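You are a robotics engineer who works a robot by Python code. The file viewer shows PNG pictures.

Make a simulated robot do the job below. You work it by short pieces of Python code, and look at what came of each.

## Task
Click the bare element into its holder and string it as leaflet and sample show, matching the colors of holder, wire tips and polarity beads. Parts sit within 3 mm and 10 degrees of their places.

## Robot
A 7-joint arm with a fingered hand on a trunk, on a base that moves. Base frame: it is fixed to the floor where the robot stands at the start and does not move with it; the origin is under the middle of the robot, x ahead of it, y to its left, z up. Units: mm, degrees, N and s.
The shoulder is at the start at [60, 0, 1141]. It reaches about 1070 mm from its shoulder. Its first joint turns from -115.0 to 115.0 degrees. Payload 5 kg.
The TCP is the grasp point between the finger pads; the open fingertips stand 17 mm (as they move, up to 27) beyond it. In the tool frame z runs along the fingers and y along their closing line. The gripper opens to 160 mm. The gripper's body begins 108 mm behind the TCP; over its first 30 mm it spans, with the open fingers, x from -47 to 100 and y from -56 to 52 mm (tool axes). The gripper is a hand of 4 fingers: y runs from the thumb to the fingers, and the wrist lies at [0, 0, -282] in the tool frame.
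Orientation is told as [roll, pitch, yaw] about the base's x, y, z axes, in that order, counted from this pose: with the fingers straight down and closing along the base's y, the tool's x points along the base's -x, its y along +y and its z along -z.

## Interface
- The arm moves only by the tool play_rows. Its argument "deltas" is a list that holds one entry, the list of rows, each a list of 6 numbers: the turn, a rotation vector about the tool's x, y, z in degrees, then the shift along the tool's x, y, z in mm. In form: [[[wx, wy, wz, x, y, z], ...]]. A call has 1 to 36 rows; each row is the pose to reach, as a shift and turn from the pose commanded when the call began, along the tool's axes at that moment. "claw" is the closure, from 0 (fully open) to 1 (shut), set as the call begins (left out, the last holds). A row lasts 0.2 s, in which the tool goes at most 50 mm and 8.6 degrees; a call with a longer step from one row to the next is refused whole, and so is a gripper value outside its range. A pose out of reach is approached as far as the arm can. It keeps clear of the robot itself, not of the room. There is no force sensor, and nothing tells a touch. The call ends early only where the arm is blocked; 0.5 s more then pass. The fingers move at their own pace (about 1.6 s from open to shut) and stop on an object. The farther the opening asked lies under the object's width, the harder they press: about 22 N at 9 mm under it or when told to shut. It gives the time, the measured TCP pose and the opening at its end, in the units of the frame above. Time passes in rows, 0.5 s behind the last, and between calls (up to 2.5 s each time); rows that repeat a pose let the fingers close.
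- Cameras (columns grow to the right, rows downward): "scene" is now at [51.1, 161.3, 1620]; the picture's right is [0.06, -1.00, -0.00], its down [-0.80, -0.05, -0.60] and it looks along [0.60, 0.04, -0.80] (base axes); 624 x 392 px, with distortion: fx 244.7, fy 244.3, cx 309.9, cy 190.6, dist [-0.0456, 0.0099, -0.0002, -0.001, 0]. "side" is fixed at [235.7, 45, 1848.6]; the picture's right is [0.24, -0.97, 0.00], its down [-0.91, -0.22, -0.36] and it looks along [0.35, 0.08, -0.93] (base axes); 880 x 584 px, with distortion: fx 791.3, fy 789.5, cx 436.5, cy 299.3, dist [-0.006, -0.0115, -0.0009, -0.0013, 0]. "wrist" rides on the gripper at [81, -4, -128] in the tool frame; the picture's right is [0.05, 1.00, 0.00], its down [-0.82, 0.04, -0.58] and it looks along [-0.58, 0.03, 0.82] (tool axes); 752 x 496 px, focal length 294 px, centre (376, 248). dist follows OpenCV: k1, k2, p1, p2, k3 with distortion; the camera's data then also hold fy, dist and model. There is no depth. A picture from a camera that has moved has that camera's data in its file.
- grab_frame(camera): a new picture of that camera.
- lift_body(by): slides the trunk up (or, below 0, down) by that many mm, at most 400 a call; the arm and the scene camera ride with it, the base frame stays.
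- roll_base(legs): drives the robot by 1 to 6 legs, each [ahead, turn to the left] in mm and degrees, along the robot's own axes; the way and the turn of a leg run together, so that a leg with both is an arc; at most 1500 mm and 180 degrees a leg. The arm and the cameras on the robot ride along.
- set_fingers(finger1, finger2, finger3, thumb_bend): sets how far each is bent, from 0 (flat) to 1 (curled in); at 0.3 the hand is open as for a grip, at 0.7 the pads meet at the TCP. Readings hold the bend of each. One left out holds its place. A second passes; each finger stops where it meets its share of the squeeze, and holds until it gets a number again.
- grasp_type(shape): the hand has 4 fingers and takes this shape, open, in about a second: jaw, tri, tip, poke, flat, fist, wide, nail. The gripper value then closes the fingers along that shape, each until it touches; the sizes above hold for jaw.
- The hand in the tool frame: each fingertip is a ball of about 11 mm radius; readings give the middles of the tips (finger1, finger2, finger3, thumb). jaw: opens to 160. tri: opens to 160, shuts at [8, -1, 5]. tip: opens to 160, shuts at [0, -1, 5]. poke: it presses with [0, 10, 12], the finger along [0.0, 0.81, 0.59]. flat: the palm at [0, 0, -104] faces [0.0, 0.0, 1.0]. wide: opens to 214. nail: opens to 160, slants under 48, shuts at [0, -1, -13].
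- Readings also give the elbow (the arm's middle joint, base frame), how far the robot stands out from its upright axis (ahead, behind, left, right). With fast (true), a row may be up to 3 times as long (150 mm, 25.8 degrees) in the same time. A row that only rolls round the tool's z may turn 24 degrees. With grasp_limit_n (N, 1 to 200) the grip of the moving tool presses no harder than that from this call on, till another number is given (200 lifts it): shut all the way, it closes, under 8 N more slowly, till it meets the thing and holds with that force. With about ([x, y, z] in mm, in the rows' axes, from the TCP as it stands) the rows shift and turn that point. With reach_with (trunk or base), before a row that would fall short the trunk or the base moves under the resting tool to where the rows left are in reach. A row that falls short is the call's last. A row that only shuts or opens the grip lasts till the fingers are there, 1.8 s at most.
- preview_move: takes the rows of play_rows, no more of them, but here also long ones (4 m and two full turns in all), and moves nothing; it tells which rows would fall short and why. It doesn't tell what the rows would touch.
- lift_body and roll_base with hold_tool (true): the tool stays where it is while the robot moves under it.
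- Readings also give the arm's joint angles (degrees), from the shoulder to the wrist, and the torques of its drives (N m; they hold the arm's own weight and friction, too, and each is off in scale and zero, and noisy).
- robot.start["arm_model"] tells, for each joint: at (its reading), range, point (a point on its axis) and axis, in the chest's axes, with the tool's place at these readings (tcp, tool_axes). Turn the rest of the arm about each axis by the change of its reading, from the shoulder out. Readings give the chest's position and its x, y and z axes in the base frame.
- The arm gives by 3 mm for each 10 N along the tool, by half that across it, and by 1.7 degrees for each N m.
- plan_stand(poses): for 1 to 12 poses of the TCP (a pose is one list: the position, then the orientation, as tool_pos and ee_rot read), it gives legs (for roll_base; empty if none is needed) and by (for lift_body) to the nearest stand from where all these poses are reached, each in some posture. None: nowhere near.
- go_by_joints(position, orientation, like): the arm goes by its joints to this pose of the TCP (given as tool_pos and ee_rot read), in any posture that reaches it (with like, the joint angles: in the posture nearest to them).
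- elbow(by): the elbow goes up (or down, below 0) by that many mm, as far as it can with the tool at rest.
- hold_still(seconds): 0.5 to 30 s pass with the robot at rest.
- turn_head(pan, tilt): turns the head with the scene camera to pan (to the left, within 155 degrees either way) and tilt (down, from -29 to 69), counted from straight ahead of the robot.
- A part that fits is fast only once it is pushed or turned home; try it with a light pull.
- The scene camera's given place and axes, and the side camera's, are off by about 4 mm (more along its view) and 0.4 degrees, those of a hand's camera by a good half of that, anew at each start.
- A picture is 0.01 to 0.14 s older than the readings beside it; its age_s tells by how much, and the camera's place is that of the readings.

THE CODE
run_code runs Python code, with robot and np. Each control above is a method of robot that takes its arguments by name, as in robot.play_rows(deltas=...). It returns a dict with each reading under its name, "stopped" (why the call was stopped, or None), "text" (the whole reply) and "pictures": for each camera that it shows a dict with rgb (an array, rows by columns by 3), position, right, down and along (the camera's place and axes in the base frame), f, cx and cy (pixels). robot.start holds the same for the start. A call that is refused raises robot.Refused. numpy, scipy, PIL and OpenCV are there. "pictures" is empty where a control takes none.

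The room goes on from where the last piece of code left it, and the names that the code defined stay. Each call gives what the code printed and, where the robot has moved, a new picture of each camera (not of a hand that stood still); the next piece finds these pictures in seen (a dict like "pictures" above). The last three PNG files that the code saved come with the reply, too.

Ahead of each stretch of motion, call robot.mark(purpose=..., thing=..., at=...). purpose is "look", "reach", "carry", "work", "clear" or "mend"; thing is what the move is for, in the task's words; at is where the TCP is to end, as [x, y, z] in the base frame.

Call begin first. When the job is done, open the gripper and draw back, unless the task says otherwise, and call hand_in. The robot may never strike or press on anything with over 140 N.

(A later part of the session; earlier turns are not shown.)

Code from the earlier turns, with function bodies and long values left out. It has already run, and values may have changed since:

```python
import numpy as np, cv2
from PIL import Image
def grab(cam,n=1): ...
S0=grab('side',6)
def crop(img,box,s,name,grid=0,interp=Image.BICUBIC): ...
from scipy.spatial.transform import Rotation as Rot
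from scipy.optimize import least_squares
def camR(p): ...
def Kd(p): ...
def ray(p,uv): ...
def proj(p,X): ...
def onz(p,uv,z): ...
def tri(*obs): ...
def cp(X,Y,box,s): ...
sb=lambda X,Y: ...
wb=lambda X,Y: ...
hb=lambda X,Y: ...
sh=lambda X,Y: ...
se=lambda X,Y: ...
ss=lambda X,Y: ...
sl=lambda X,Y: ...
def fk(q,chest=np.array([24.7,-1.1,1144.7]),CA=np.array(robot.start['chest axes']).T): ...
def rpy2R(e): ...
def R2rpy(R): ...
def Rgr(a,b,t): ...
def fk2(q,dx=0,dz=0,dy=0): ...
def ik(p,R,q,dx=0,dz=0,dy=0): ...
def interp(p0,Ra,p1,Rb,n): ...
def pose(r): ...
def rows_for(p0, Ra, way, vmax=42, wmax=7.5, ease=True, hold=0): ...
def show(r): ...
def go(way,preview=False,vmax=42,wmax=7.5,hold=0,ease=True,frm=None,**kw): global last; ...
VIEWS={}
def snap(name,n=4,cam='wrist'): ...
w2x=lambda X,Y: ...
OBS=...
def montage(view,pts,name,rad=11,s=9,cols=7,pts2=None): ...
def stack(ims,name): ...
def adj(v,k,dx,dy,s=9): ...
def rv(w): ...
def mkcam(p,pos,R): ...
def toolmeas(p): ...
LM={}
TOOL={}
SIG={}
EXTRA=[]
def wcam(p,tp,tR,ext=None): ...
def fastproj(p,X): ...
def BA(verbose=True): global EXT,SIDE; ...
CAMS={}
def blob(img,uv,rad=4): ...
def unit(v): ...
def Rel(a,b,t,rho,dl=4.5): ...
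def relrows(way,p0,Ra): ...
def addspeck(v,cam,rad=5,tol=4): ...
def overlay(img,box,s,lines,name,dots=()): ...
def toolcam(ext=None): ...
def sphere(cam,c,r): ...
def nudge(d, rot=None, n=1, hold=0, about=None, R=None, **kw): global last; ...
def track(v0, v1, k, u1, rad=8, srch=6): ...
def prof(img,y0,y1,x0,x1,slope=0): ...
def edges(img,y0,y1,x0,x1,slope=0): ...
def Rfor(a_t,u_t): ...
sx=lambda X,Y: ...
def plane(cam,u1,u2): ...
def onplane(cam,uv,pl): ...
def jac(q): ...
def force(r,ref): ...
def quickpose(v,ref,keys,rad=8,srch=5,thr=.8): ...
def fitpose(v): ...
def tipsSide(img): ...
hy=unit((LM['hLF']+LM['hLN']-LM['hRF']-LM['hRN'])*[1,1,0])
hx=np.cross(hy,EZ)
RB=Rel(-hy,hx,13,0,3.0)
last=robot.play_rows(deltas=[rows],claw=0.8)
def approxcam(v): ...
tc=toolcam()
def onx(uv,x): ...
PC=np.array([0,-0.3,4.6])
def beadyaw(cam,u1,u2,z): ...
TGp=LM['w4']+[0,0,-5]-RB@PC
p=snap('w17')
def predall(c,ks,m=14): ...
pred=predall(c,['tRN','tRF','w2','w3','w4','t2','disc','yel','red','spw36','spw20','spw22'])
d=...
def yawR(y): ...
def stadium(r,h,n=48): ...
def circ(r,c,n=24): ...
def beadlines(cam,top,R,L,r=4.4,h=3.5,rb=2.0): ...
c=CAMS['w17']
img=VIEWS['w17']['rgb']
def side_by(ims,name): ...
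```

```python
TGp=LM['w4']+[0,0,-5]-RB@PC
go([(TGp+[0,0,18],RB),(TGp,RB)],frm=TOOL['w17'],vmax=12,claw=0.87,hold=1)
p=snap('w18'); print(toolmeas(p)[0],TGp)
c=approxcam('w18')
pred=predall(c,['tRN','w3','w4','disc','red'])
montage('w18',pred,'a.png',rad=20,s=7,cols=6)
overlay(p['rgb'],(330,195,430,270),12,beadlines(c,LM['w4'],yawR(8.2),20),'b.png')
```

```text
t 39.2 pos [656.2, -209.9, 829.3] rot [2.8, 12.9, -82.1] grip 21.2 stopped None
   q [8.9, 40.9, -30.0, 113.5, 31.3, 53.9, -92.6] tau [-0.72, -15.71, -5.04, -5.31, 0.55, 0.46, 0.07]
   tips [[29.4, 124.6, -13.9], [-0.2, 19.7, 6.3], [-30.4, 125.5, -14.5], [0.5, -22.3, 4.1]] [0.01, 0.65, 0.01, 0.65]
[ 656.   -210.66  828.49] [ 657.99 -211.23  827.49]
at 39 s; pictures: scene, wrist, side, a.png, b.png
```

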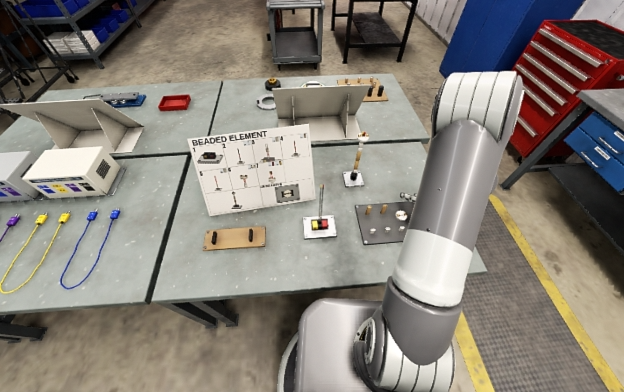

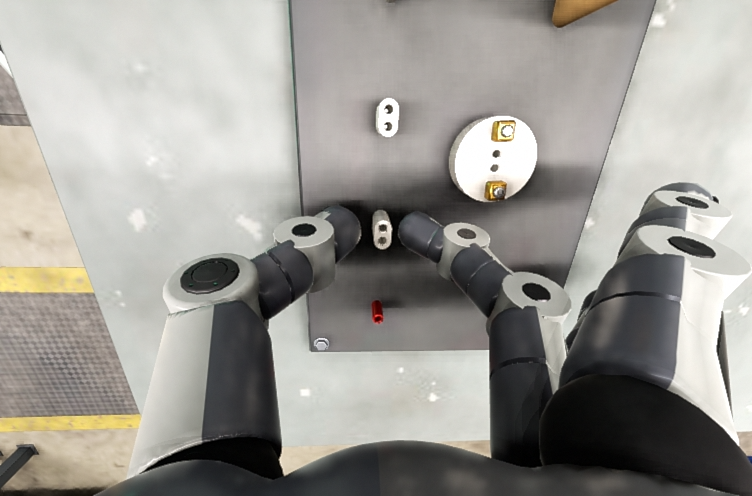

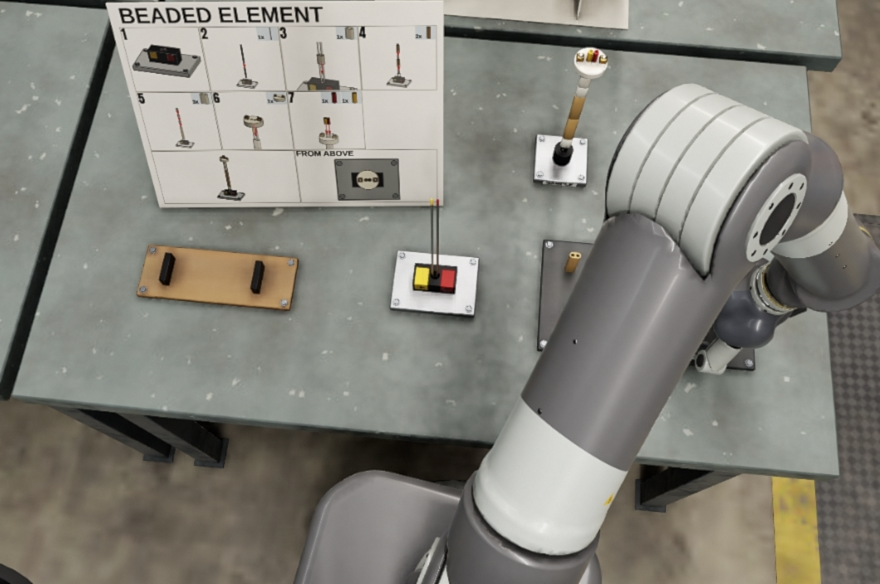

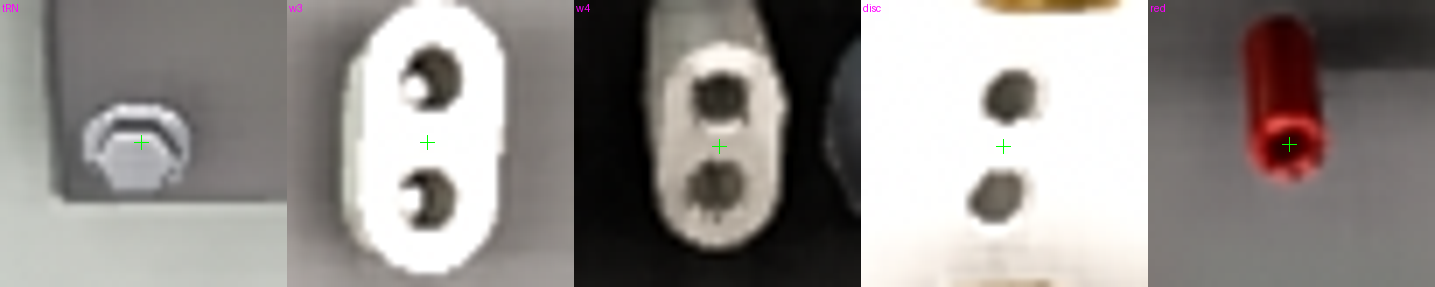

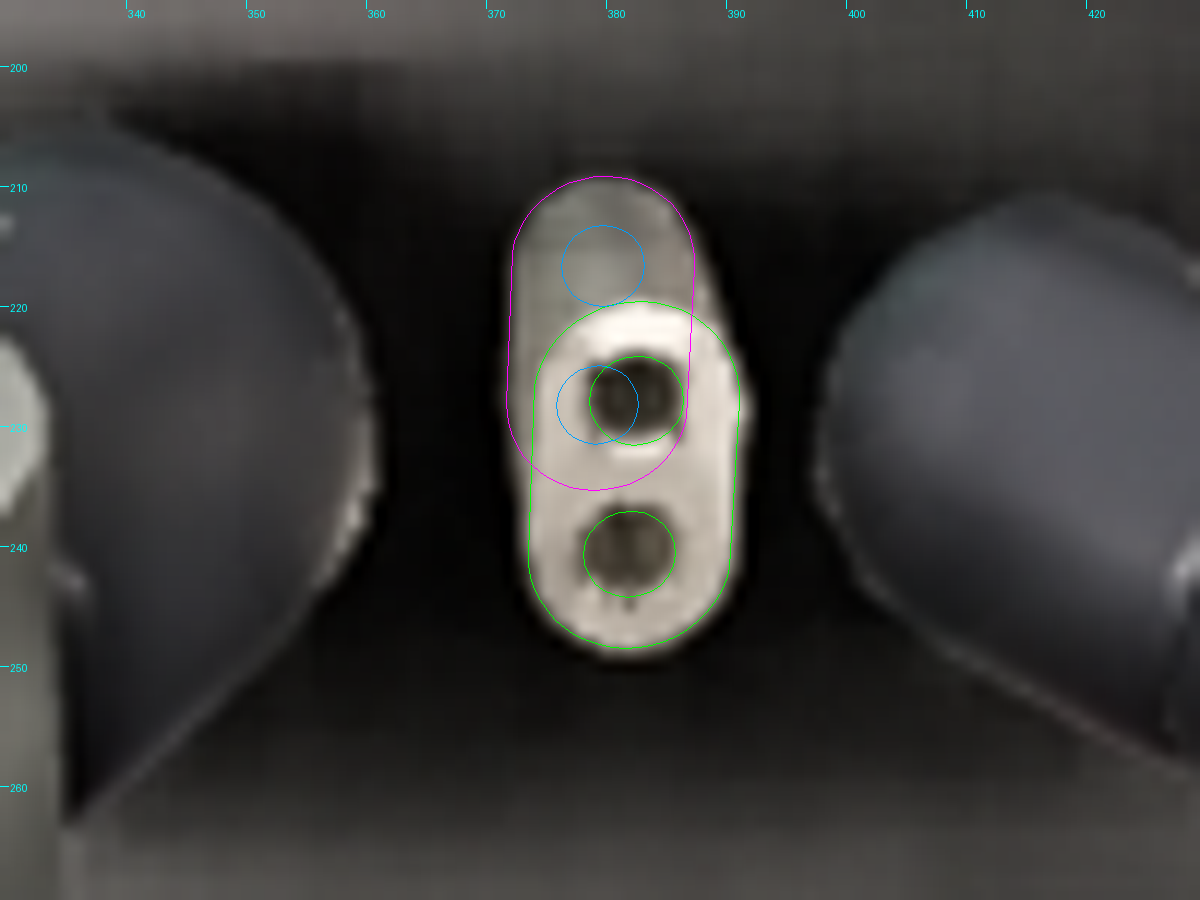

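```python
OBS['w18']={k:tuple(pred[k]) for k in ['tRN','w3','w4','disc','red']}
for k,d in {'tRN':(-5,4),'w3':(2,-3),'w4':(0,0),'disc':(1,0),'red':(-1,3)}.items(): adj('w18',k,*d,s=7)
BA(False)
tp,tR=TOOL['w18']; print(tp,R2rpy(tR))
tc=toolcam(); o,v=ray(tc,(379.05,231.5)); PCv=o+v*((np.array([0,0,4.8])-o)@v); print('pinch seen at',PCv)
PC=np.array([0,PCv[1],4.8])
d=LM['w4']+[0,0,-5]-(tp+tR@PC); print(d)
nudge(d,claw=1.0,grasp_limit_n=6,hold=5)
p=snap('w19'); c=approxcam('w19')
overlay(p['rgb'],(330,195,430,270),12,beadlines(c,LM['w4'],yawR(8.2),20),'b.png')
```

```text
EXT [ 0.91 -1.54  1.11  0.06 -0.08  0.16] sd [0.67 0.79 0.78 0.08 0.1  0.08] SIDE [-1.65  0.61  2.69 -0.11 -0.04 -0.02] pp [ 0.02 -0.02]
w0 dpose [ 0.58 -0.05 -0.01  0.02 -0.   -0.03] rms 0.13 {}
w1 dpose [-0.53 -0.38 -0.35 -0.02  0.03 -0.03] rms 0.11 {}
w2 dpose [-0.05  0.2   0.67 -0.05 -0.02 -0.02] rms 0.12 {}
w3 dpose [-0.56  0.3   0.19  0.04  0.02 -0.03] rms 0.08 {}
w4 dpose [ 0.21  0.37 -0.26 -0.03 -0.01  0.07] rms 0.12 {}
w5 dpose [ 0.33  0.36 -0.24 -0.02  0.01  0.06] rms 0.13 {}
w6 dpose [ 0.21 -0.68  0.23 -0.   -0.01 -0.03] rms 0.13 {}
w7 dpose [-0.2   0.12 -0.35  0.01  0.   -0.02] rms 0.04 {}
w8 dpose [-0.57 -0.42  0.35  0.01  0.   -0.03] rms 0.11 {}
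w9 dpose [-0.   -0.16  0.23 -0.03 -0.    0.01] rms 0.1 {}
w16 dpose [ 0.61 -0.08  0.09  0.   -0.02  0.01] rms 0.12 {}
w17 dpose [-0.06  0.42 -0.25  0.01  0.   -0.01] rms 0.03 {}
w18 dpose [ 0.06 -0.06 -0.33  0.02 -0.02  0.04] rms 0.08 {}
s0 {}
[ 656.06 -210.72  828.17] [  2.86  12.93 -82.  ]
pinch seen at [-0.69  0.26  4.35]
[ 1.39 -0.6  -0.31]
t 40.9 pos [657.8, -210.1, 828.4] rot [2.8, 12.9, -82.1] grip 7.0 stopped None
   q [8.8, 41.0, -30.0, 113.3, 31.2, 54.1, -92.4] tau [0.96, -16.6, -5.31, -5.34, 0.74, -0.06, -0.12]
   tips [[30.1, 110.5, -3.8], [0.6, 11.8, 6.0], [-29.8, 110.8, -3.9], [1.1, -16.3, 3.8]] [0.15, 0.7, 0.14, 0.67]
at 41 s; pictures: scene, wrist, side, b.png
```

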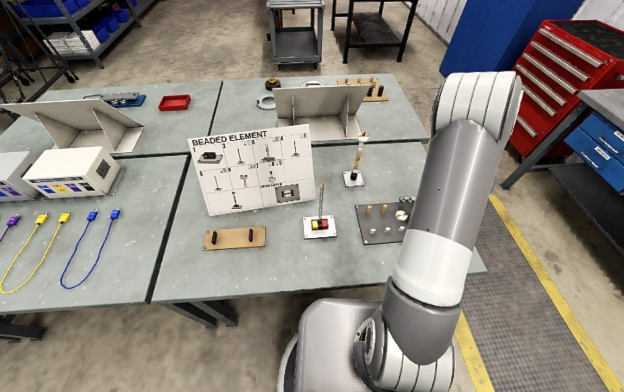

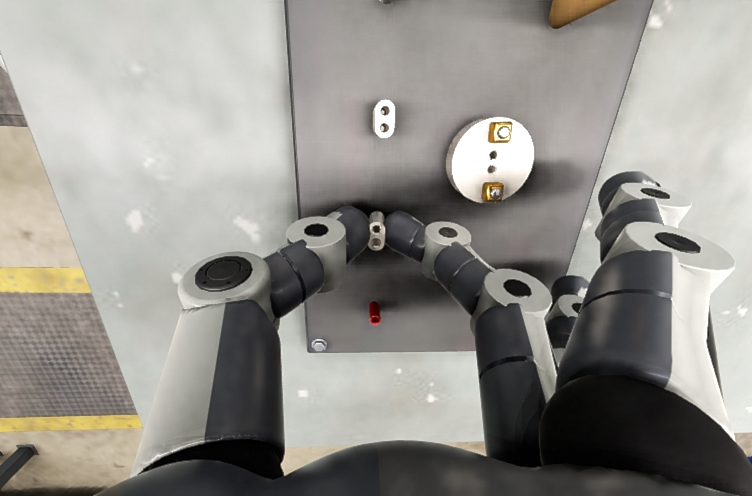

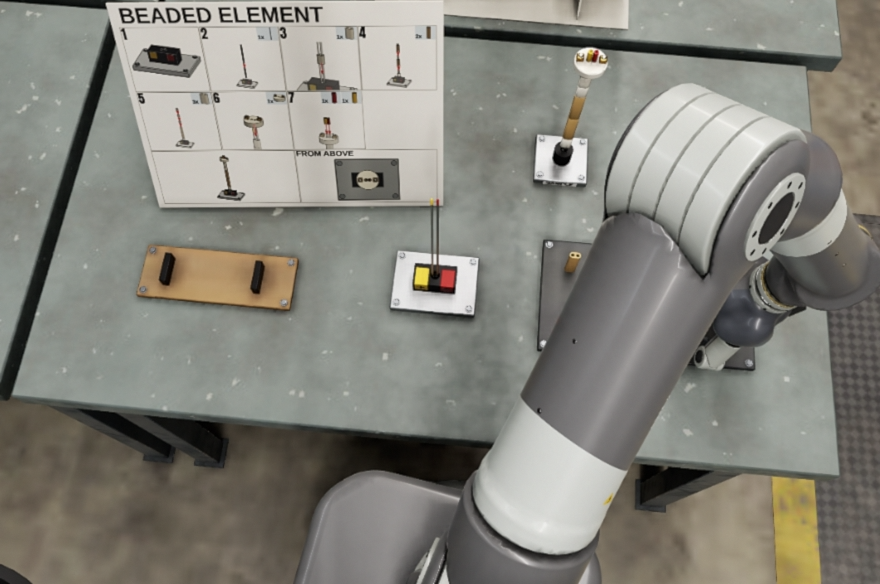

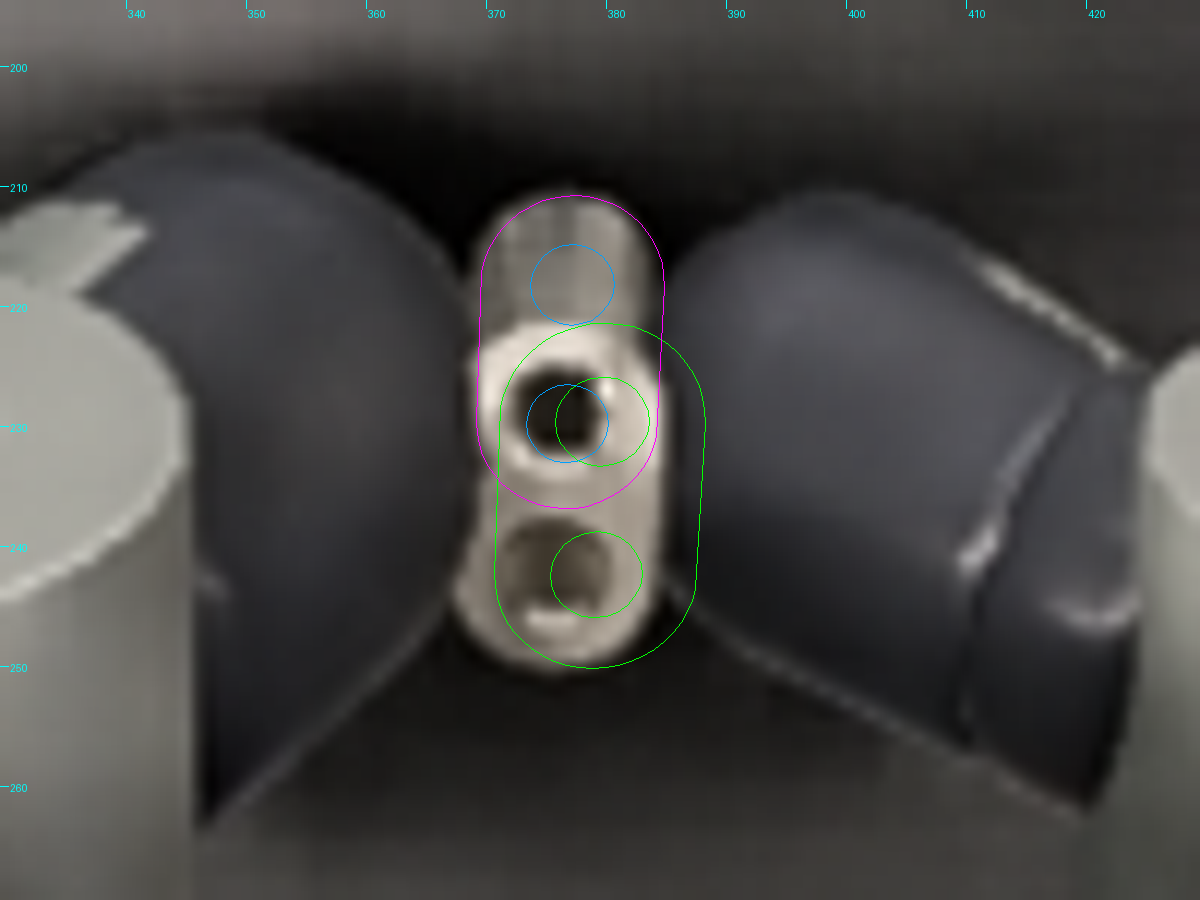

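```python
quickpose('w19','w18',['tRN','w3','disc','red'],rad=9,thr=.7)
TIPZ=1058.0
def tipmid(): m=(LM['yT']+LM['rT'])/2; return np.array([m[0],m[1],TIPZ])
p0,Ra=TOOL['w19']
BOT=Ra.T@(LM['w4']-[0,0,20]-p0); print('bottom in tool',BOT)
tgt=tipmid()+[0,0,22]-7*hy-RB@BOT
robot.mark(purpose="carry",thing="white bead",at=[float(v) for v in tgt])
def carry(p0,Ra,tgt,Rt,ff=(2,2,1),lift=(3,8,15,26)):
    global last
    t2=np.array(tgt)+ff
    rows=[[0,0,0,*map(float,Ra.T@np.array([0,0,z]))] for z in lift]
    p1=p0+[0,0,lift[-1]]; e=t2-p1
    # one smooth arc: up first, then across
    c1=p1+[0,0,0.55*e[2]]; c2=t2-[0.45*e[0],0.45*e[1],0]
    s=np.linspace(0,1,400)[:,None]; Bz=(1-s)**3*p1+3*(1-s)**2*s*c1+3*(1-s)*s*s*c2+s**3*t2
    Lc=np.r_[0,np.cumsum(np.linalg.norm(np.diff(Bz,axis=0),axis=1))]
    n=int(np.ceil(Lc[-1]/44))+2; v=np.ones(n); v[0]=.55; v[-1]=.25; v[-2]=.6; v[-3]=.9; u=np.cumsum(v)/v.sum()
    w=np.degrees(Rot.from_matrix(Ra.T@Rt).as_rotvec())
    for x in u:
        P=np.array([np.interp(x*Lc[-1],Lc,Bz[:,i]) for i in range(3)]); rows.append([float(a) for a in np.r_[w*x,Ra.T@(P-p0)]])
    last=robot.play_rows(deltas=[rows+[rows[-1]]]); show(last)
    if 'short' in last['text'] or last['stopped']: print(last['text'])
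carry(p0,Ra,tgt,RB)
p=snap('w20'); print(toolmeas(p)[0],tgt); Sx=grab('side',4)
overlay(p['rgb'],(335,170,425,265),11,[],'a.png')
```

```text
w19 tool [ 657.53 -209.87  828.07] [  2.87  12.96 -82.  ] d [ 0.28 -0.4  -0.46  0.02 -0.01  0.06] n 4 res {'tRN': 0.2, 'w3': 0.2, 'disc': 0.2, 'red': 0.1}
bottom in tool [-4.81 -0.74 19.27]
t 45.6 pos [648.7, 142.5, 1101.7] rot [3.1, 13.0, -81.9] grip 5.8 stopped None
   q [-34.1, -0.1, -23.0, 118.0, -3.9, 68.6, -23.1] tau [0.27, -10.83, -1.11, -9.89, 0.5, -0.24, 0.06]
   tips [[29.9, 110.3, -4.0], [0.6, 11.8, 6.0], [-30.1, 109.3, -4.0], [1.1, -16.3, 3.8]] [0.15, 0.7, 0.14, 0.67]
[ 648.69  142.41 1100.88] [ 648.5   140.32 1099.87]
at 46 s; pictures: scene, wrist, side, a.png
```

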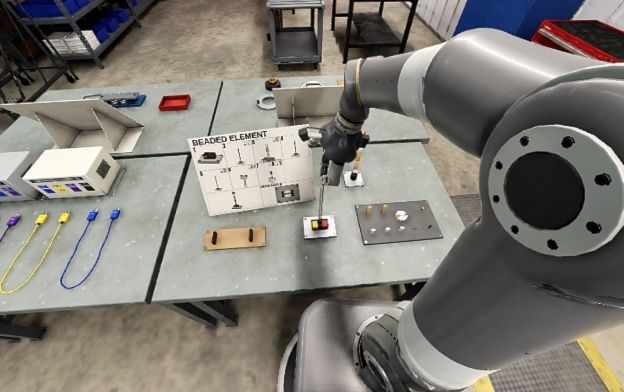

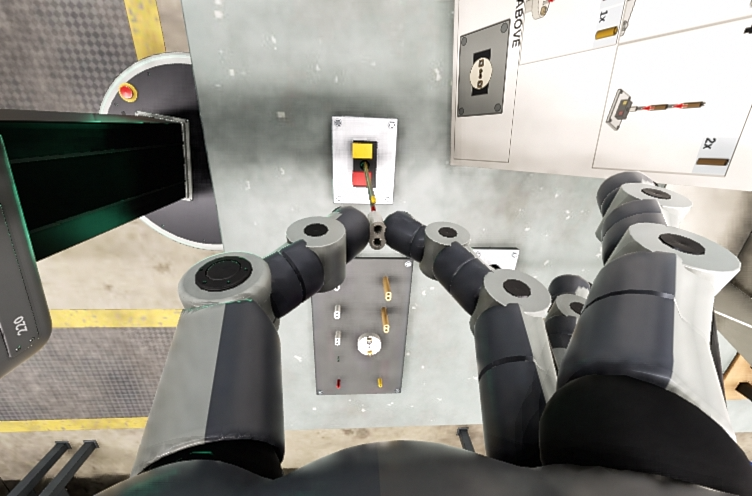

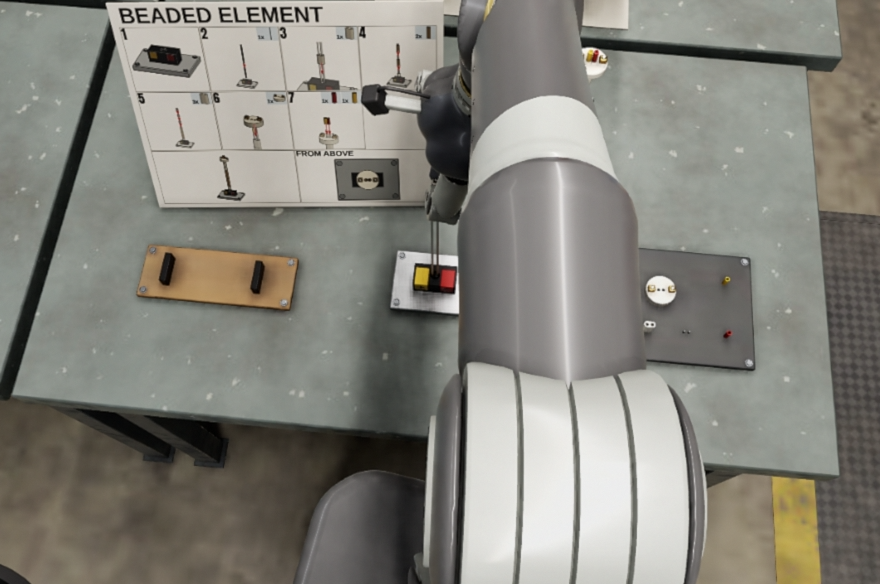

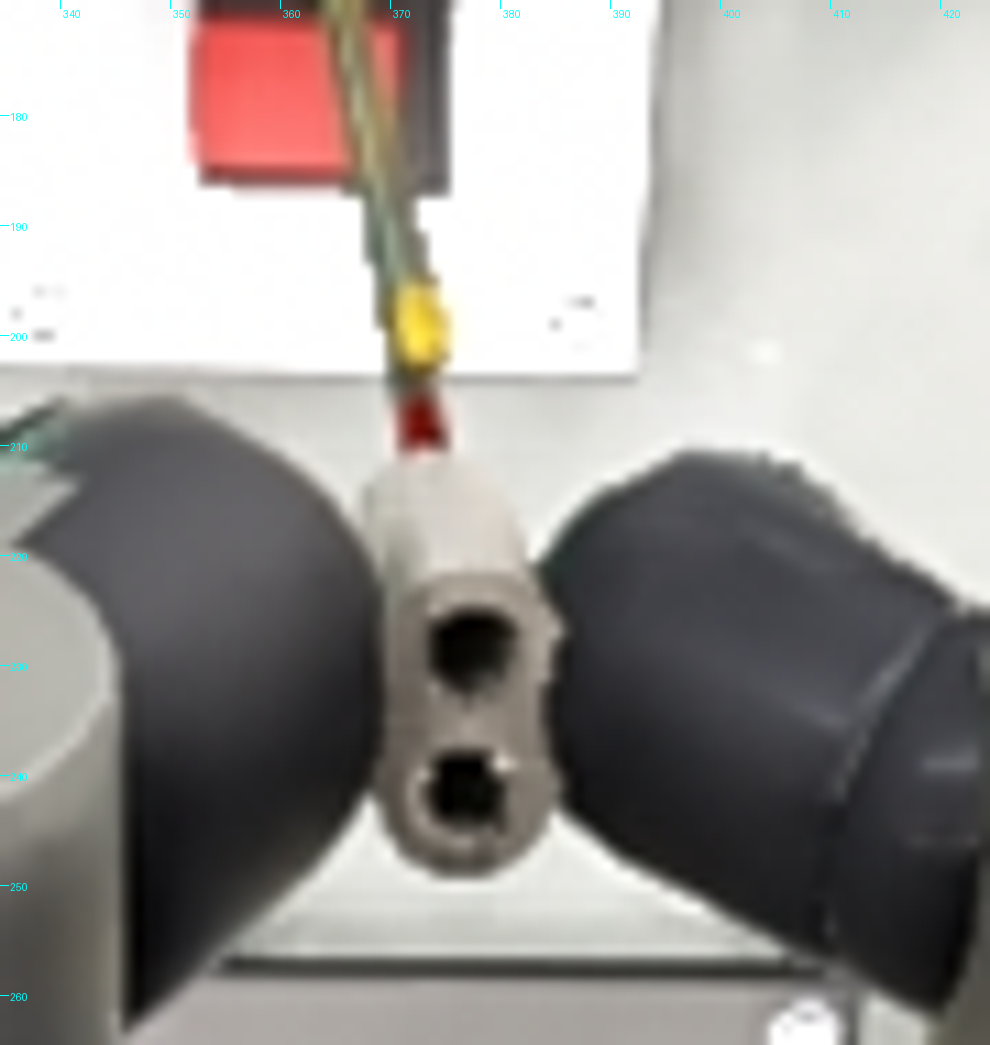

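```python
def enh(img,lo=150,hi=255): return np.clip((img.astype(float)-lo)*255/(hi-lo),0,255).astype(np.uint8)
tc=toolcam()
def edgefit(img,top,R,L,r=4.4,h=3.5,sig_t=(2,2,.6),sig_r=(4,4,4),mask=None,its=4,srch=1.6,rb=None):
    # fit the pose of a held bead (tool frame) to the edges of its top face and its near lower end
    g=cv2.GaussianBlur(img.astype(np.float32),(0,0),.5); x=np.zeros(6); R0_=R
    th=np.radians(np.r_[np.arange(20,161,10)]); near=np.c_[r*np.cos(th),h+r*np.sin(th),0*th]; far=near*[-1,-1,1]
    nn=np.c_[np.cos(th),np.sin(th),0*th]
    P=np.r_[near,far,near-[0,0,L]]; N=np.r_[nn,-nn,nn]
    def W(x,P): return fastproj(tc,top+R0_@x[:3]+P@(R0_@rv(x[3:])).T)
    for it in range(its):
        u=W(x,P); n=W(x,P+.1*N)-u; n/=np.linalg.norm(n,axis=1)[:,None]; s=np.arange(-srch,srch+.01,.1); E=[];wt=[]
        for a,b in zip(u,n):
            f=lambda d:cv2.remap(g,(a[0]+b[0]*(s+d))[None].astype(np.float32),(a[1]+b[1]*(s+d))[None].astype(np.float32),cv2.INTER_CUBIC)[0]
            gr=np.linalg.norm(f(.5)-f(-.5),axis=1); i=gr.argmax(); E.append(a+b*s[i]); wt.append(min(1,gr[i]/15)*(0<i<len(s)-1))
        E=np.array(E);wt=np.array(wt)
        fun=lambda x:np.r_[((W(x,P)-E)*n).sum(1)*wt/.5,x[:3]/sig_t,x[3:]/sig_r]
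        x=least_squares(fun,x,loss='cauchy').x
    return top+R0_@x[:3],R0_@rv(x[3:]),E[wt>.3],x
top0=Ra.T@(LM['w4']-p0); Rb0=Ra.T@yawR(8.2); top0=top0+Rb0@[-1.2,0,0]
topT,RbT,E,x=edgefit(p['rgb'],top0,Rb0,20); print(x,topT)
ims=[overlay(im,(358,190,396,256),14,beadlines(tc,topT,RbT,20),None,dots=[(e,(255,0,0)) for e in E]) for im in (p['rgb'],enh(p['rgb']))]
ims.append(overlay(enh(p['rgb']),(358,190,396,256),14,[],None))
side_by(ims,'a.png')
KW=['hLN','hLF','tLF','tRF','tRN','w2','w3','t1','t2','spw30','spw31','spw33','yT']
quickpose('w20','w16',KW,rad=5,srch=4,thr=.75)
c=CAMS['w20']; montage('w20',OBS['w20'],'b.png',rad=9,s=10,cols=8,pts2={k:proj(c,LM[k]) for k in OBS['w20']})
```

```text
[ 0.42 -1.05 -3.    0.21  2.55  0.16] [-2.02 -0.67  2.45]
w20 tool [ 648.91  143.01 1100.77] [  3.03  13.02 -81.9 ] d [ 0.22  0.6  -0.11  0.01  0.07  0.05] n 10 res {'tLF': 0.2, 'tRF': 0.2, 'tRN': 0.4, 'w2': 0.1, 'w3': 0.0, 't1': 0.2, 't2': 0.2, 'spw30': 0.1, 'spw31': 0.1, 'yT': 0.1}
at 46 s; pictures: a.png, b.png
```

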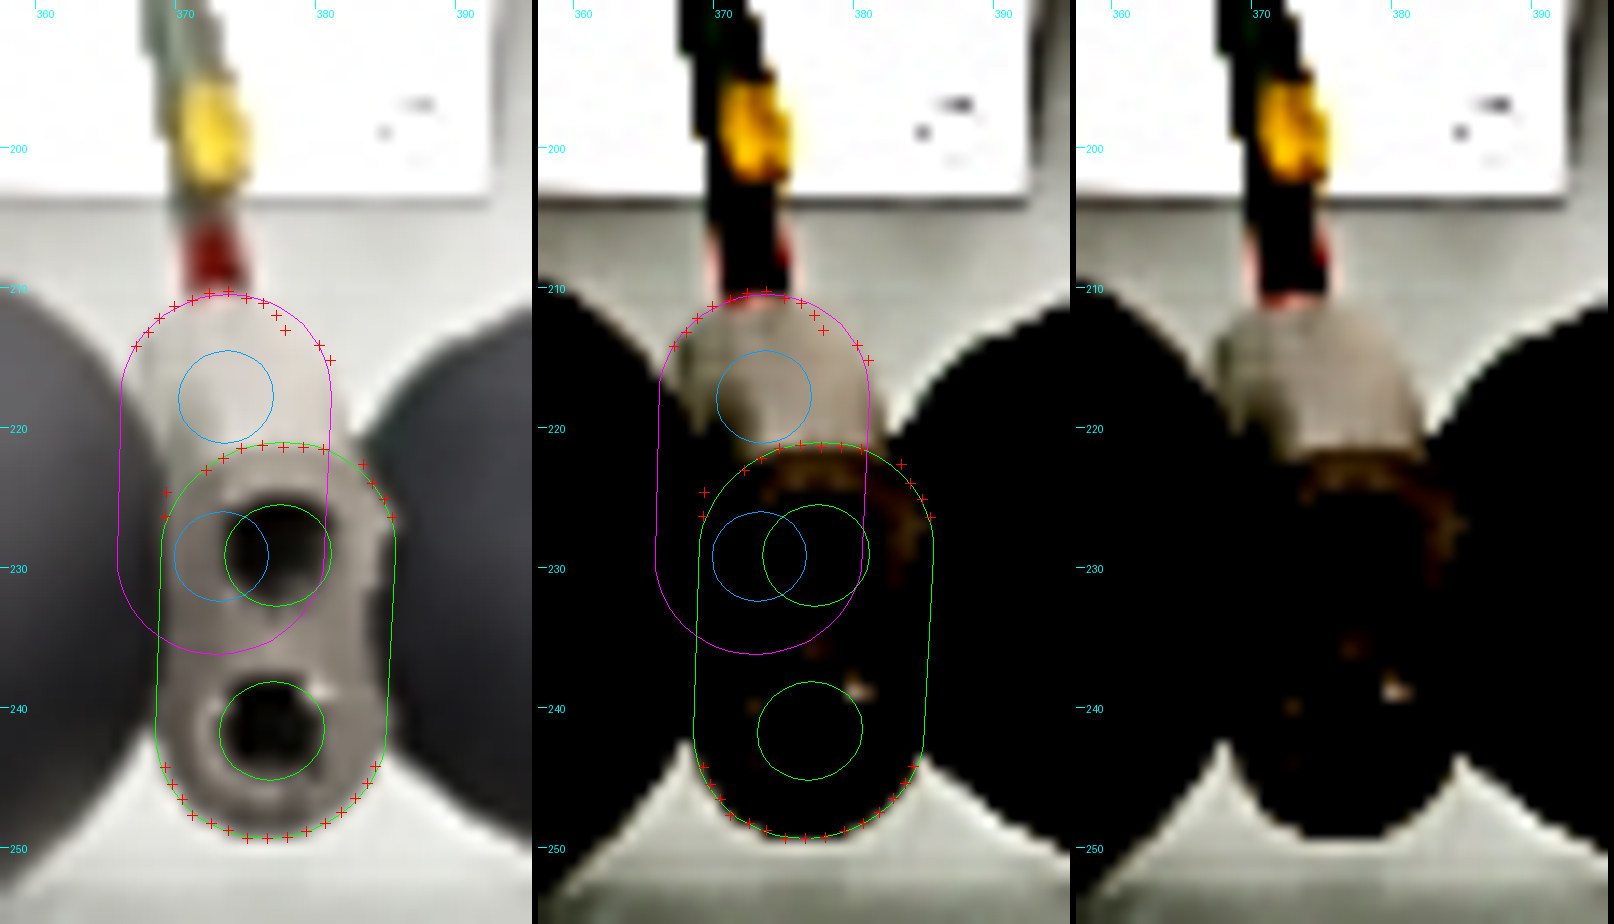

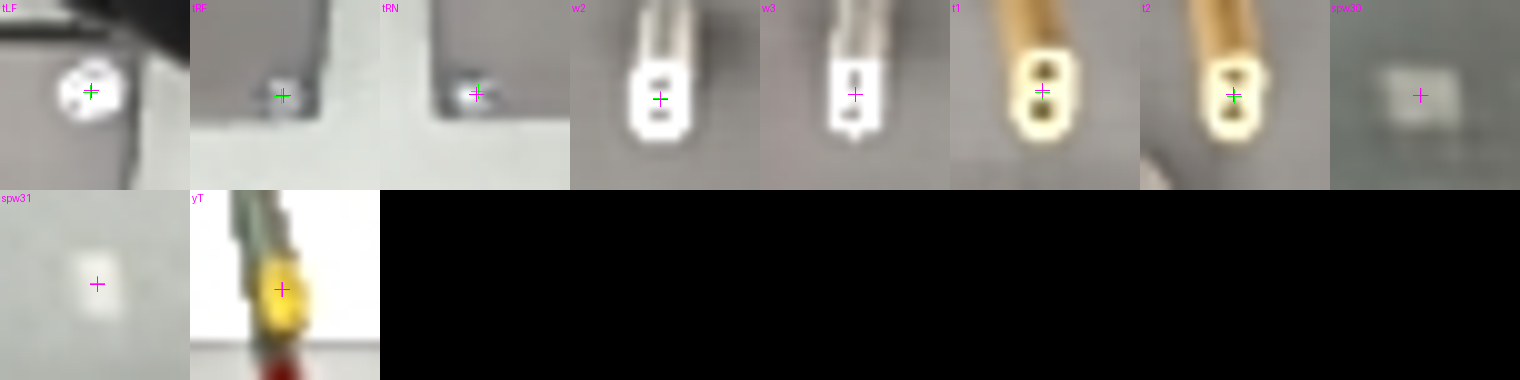

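```python
def edgefit(img,top,R,L,r=4.4,h=3.5,sig_t=(2,2,.25),sig_r=(4,4,4),its=4,srch=1.6,th=np.arange(20,161,10),thb=None):
    g=cv2.GaussianBlur(img.astype(np.float32),(0,0),.5); x=np.zeros(7); R0_=R
    def arc(t):
        t=np.radians(t); nn=np.c_[np.cos(t),np.sin(t),0*t]; return nn*r+[0,h,0],nn
    near,nn=arc(th); low,nl=arc(th if thb is None else thb)
    P=np.r_[near,near*[-1,-1,1],low-[0,0,L]]; N=np.r_[nn,-nn,nl]
    def W(x,P): return fastproj(tc,top+R0_@x[:3]+P@(R0_@rv(x[3:6])).T)
    for it in range(its):
        u=W(x,P+x[6]*N); n=W(x,P+(x[6]+.1)*N)-u; n/=np.linalg.norm(n,axis=1)[:,None]; s=np.arange(-srch,srch+.01,.1); E=[];wt=[]
        for a,b in zip(u,n):
            f=lambda d:cv2.remap(g,(a[0]+b[0]*(s+d))[None].astype(np.float32),(a[1]+b[1]*(s+d))[None].astype(np.float32),cv2.INTER_CUBIC)[0]
            gr=np.linalg.norm(f(.5)-f(-.5),axis=1); i=gr.argmax(); E.append(a+b*s[i]); wt.append(min(1,gr[i]/15)*(0<i<len(s)-1))
        E=np.array(E);wt=np.array(wt)
        fun=lambda x:np.r_[((W(x,P+x[6]*N)-E)*n).sum(1)*wt/.5,x[:3]/sig_t,x[3:6]/sig_r,x[6]/.3]
        x=least_squares(fun,x,loss='soft_l1').x
    return top+R0_@x[:3],R0_@rv(x[3:6]),E[wt>.3],x
topT,RbT,E,x=edgefit(p['rgb'],top0,Rb0,20); print(x,topT)
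side_by([overlay(im,(358,190,396,256),14,beadlines(tc,topT,RbT,20,r=4.4+x[6]),None,dots=[(e,(255,0,0)) for e in E]) for im in (p['rgb'],enh(p['rgb']))],'a.png')
def report(v,topT,RbT,L):
    tp,tR=TOOL[v]; Rw=tR@RbT; bot=tp+tR@(topT-RbT[:,2]*L); e=bot-tipmid()
    print('bottom-tips: across %.2f along %.2f up %.2f'%(e@hx,e@hy,e[2]),' lean deg (hx,hy)',np.degrees([Rw[:,2]@hx,Rw[:,2]@hy]).round(1),'yaw %.1f'%np.degrees(np.arctan2(-Rw[0,1],Rw[1,1])))
report('w20',topT,RbT,20)
Sx0=VIEWS['s0']; 
overlay(S0['rgb'],(424,190,446,212),30,[],None)
```

```text
[ 0.21  0.06 -0.01 -0.03  2.59  0.14 -0.18] [-0.27 -0.76 -0.22]
bottom-tips: across -1.09 along -4.35 up 22.89  lean deg (hx,hy) [ 2.4 -0. ] yaw 8.4
at 46 s; pictures: a.png
```

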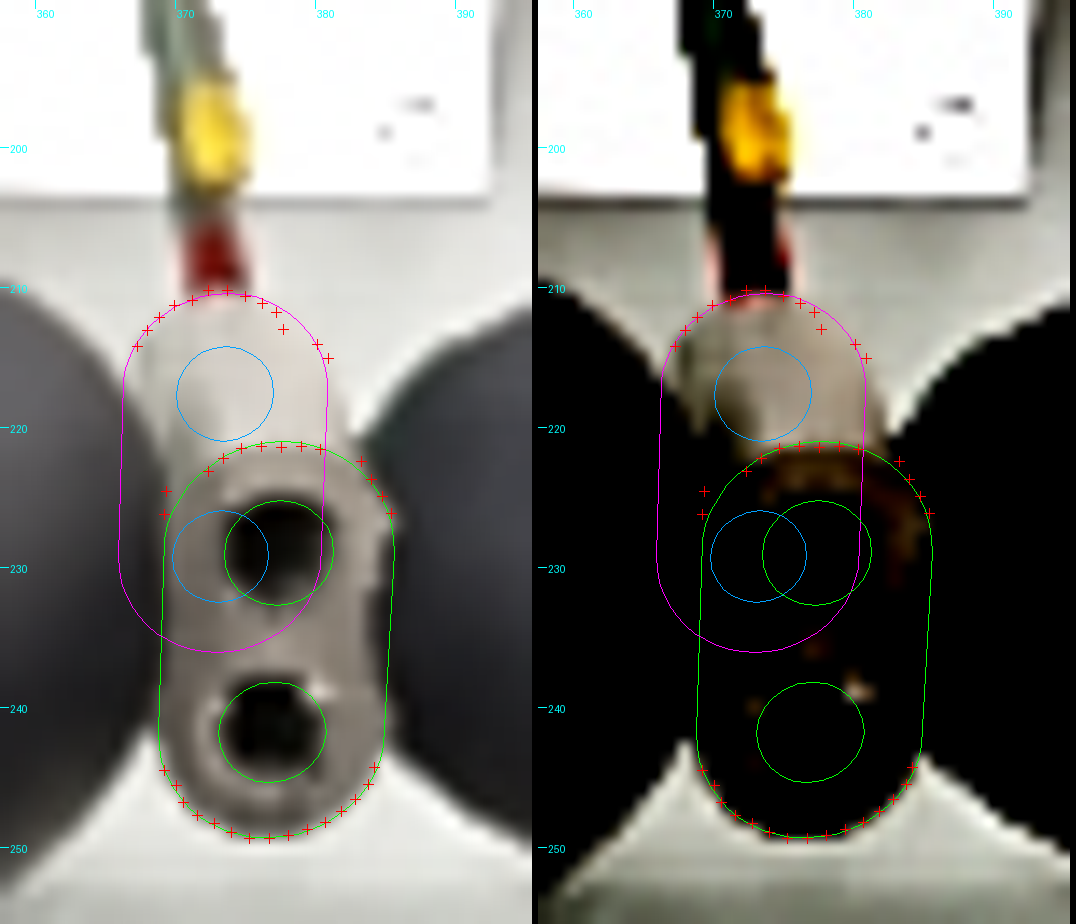

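```python
WY=9.2
def place(v,topT,RbT,L,up,off=(0,0),base=None):
    # tool pose that puts the bead upright with its lower end 'up' mm over the tips
    Rt=yawR(WY)@RbT.T; b=(tipmid() if base is None else base)+[0,0,up]+off[0]*hx+off[1]*hy
    return b-Rt@(topT-RbT[:,2]*L),Rt
RbT=Rb0@rv(np.array([0,2.1,0.1])); L=20
report('w20',topT,RbT,20)
t,Rt=place('w20',topT,RbT,L,3); print(t,R2rpy(Rt))
robot.mark(purpose="carry",thing="white bead",at=[float(v) for v in t])
go([(t,Rt)],frm=TOOL['w20'],vmax=8,hold=1)
REF=last
p=snap('w21'); quickpose('w21','w20',KW[:-1],rad=5,srch=4,thr=.7); report('w21',topT,RbT,20)
def wires(c,z0=840):
    out=[]
    for k,col in (('yT',(255,255,0)),('rT',(255,0,0))):
        out.append((fastproj(c,np.array([[LM[k][0],LM[k][1],z0],[LM[k][0],LM[k][1],TIPZ]])),col))
    return out
side_by([overlay(p['rgb'],(350,150,400,256),9,beadlines(tc,topT,RbT,20,r=4.25)+wires(CAMS['w21']),None),overlay(p['rgb'],(350,150,400,256),9,[],None)],'a.png')
```

```text
bottom-tips: across -0.92 along -4.34 up 22.89  lean deg (hx,hy) [ 1.9 -0.1] yaw 8.4
[ 648.53  147.37 1080.92] [  5.02  12.96 -80.62]
t 47.4 pos [647.2, 145.9, 1079.3] rot [5.2, 13.2, -80.3] grip 5.8 stopped None
   q [-34.0, 0.1, -22.6, 121.3, -0.7, 62.4, -23.7] tau [1.67, -9.37, -1.67, -9.59, 0.74, -0.03, 0.03]
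   tips [[29.9, 110.3, -4.0], [0.6, 11.8, 6.0], [-30.1, 109.3, -4.0], [1.1, -16.3, 3.8]] [0.15, 0.7, 0.14, 0.67]
w21 tool [ 647.7   146.39 1079.7 ] [  5.18  13.22 -80.33] d [ 0.24  0.21  0.08  0.02 -0.    0.04] n 9 res {'tLF': 0.2, 'tRF': 0.2, 'tRN': 0.1, 'w2': 0.1, 'w3': 0.1, 't1': 0.2, 't2': 0.1, 'spw30': 0.1, 'spw31': 0.0}
bottom-tips: across -0.90 along -0.76 up 1.78  lean deg (hx,hy) [-0.1 -0.3] yaw 9.5
at 47 s; pictures: scene, wrist, side, a.png
```

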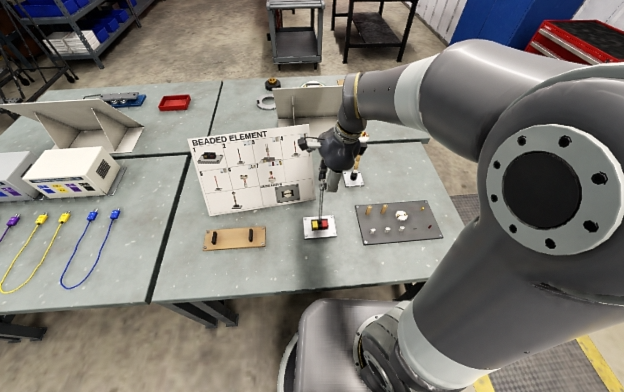

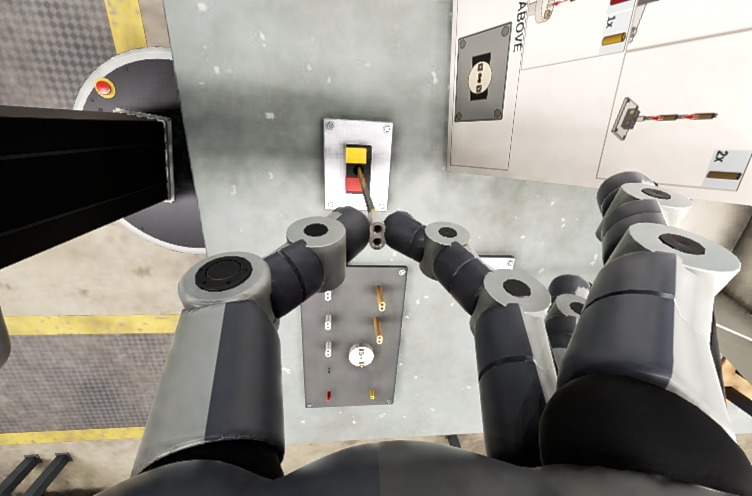

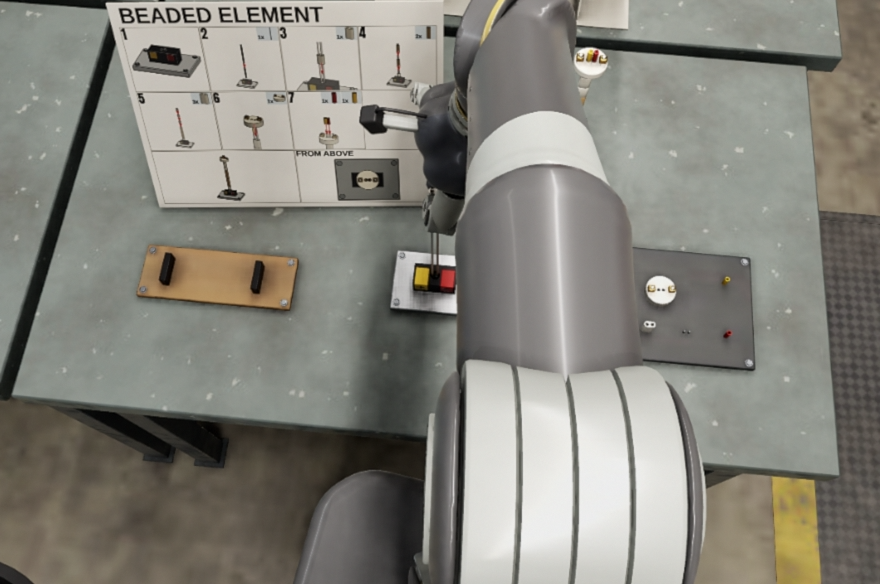

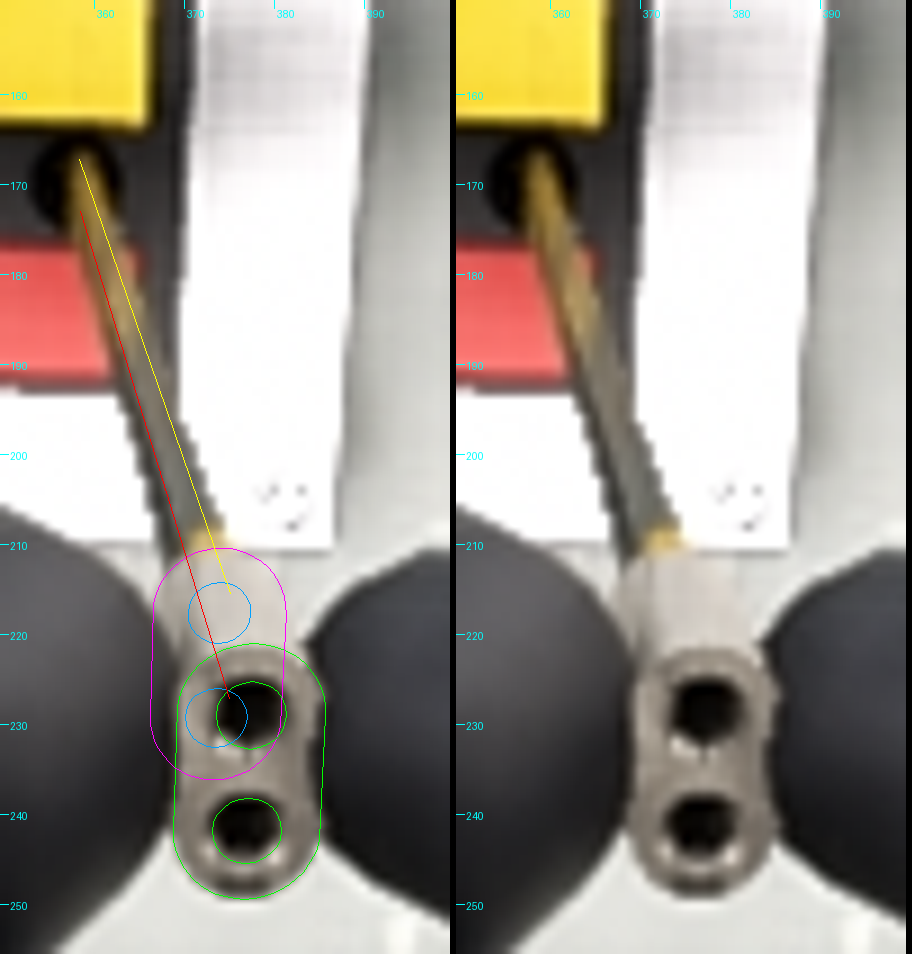

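```python
def thread(v,topT,RbT,L,downs,base=None,gain=1.0,**kw):
    global last
    tp,tR=TOOL[v]; bot=tp+tR@(topT-RbT[:,2]*L); e=(tipmid() if base is None else base)-bot; e[2]=0; e*=gain
    rows=[[0,0,0,*map(float,tR.T@(e-[0,0,z]))] for z in downs]
    last=robot.play_rows(deltas=[rows],**kw); show(last); print('F',force(last,REF))
robot.mark(purpose="work",thing="white bead",at=[648.5,147.3,1071])
thread('w21',topT,RbT,20,[0,0,1.5,3.5,6,8.5])
p=snap('w22'); quickpose('w22','w21',KW[:-1],rad=5,srch=4,thr=.7); report('w22',topT,RbT,20)
side_by([overlay(p['rgb'],(350,150,400,256),9,beadlines(tc,topT,RbT,20,r=4.25)+wires(CAMS['w22']),None),overlay(p['rgb'],(350,150,400,256),9,[],None)],'a.png')
```

```text
t 48.9 pos [648.8, 145.3, 1073.0] rot [5.1, 13.2, -80.3] grip 5.8 stopped None
   q [-33.9, 0.7, -22.6, 122.0, 0.4, 61.0, -24.0] tau [1.62, -9.78, -1.88, -9.11, 0.74, -0.3, 0.01]
   tips [[29.9, 110.3, -4.0], [0.6, 11.8, 6.0], [-30.1, 109.3, -4.0], [1.1, -16.3, 3.8]] [0.15, 0.7, 0.14, 0.67]
F [-0.7  -0.06  1.01]
w22 tool [ 647.94  146.4  1071.55] [  5.14  13.29 -80.34] d [ 0.09  0.41 -0.64  0.04 -0.02  0.01] n 9 res {'tLF': 0.0, 'tRF': 0.1, 'tRN': 0.1, 'w2': 0.2, 'w3': 0.1, 't1': 0.1, 't2': 0.1, 'spw30': 0.3, 'spw31': 0.3}
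bottom-tips: across -0.68 along -0.76 up -6.37  lean deg (hx,hy) [-0.1 -0.3] yaw 9.4
at 49 s; pictures: scene, wrist, side, a.png
```

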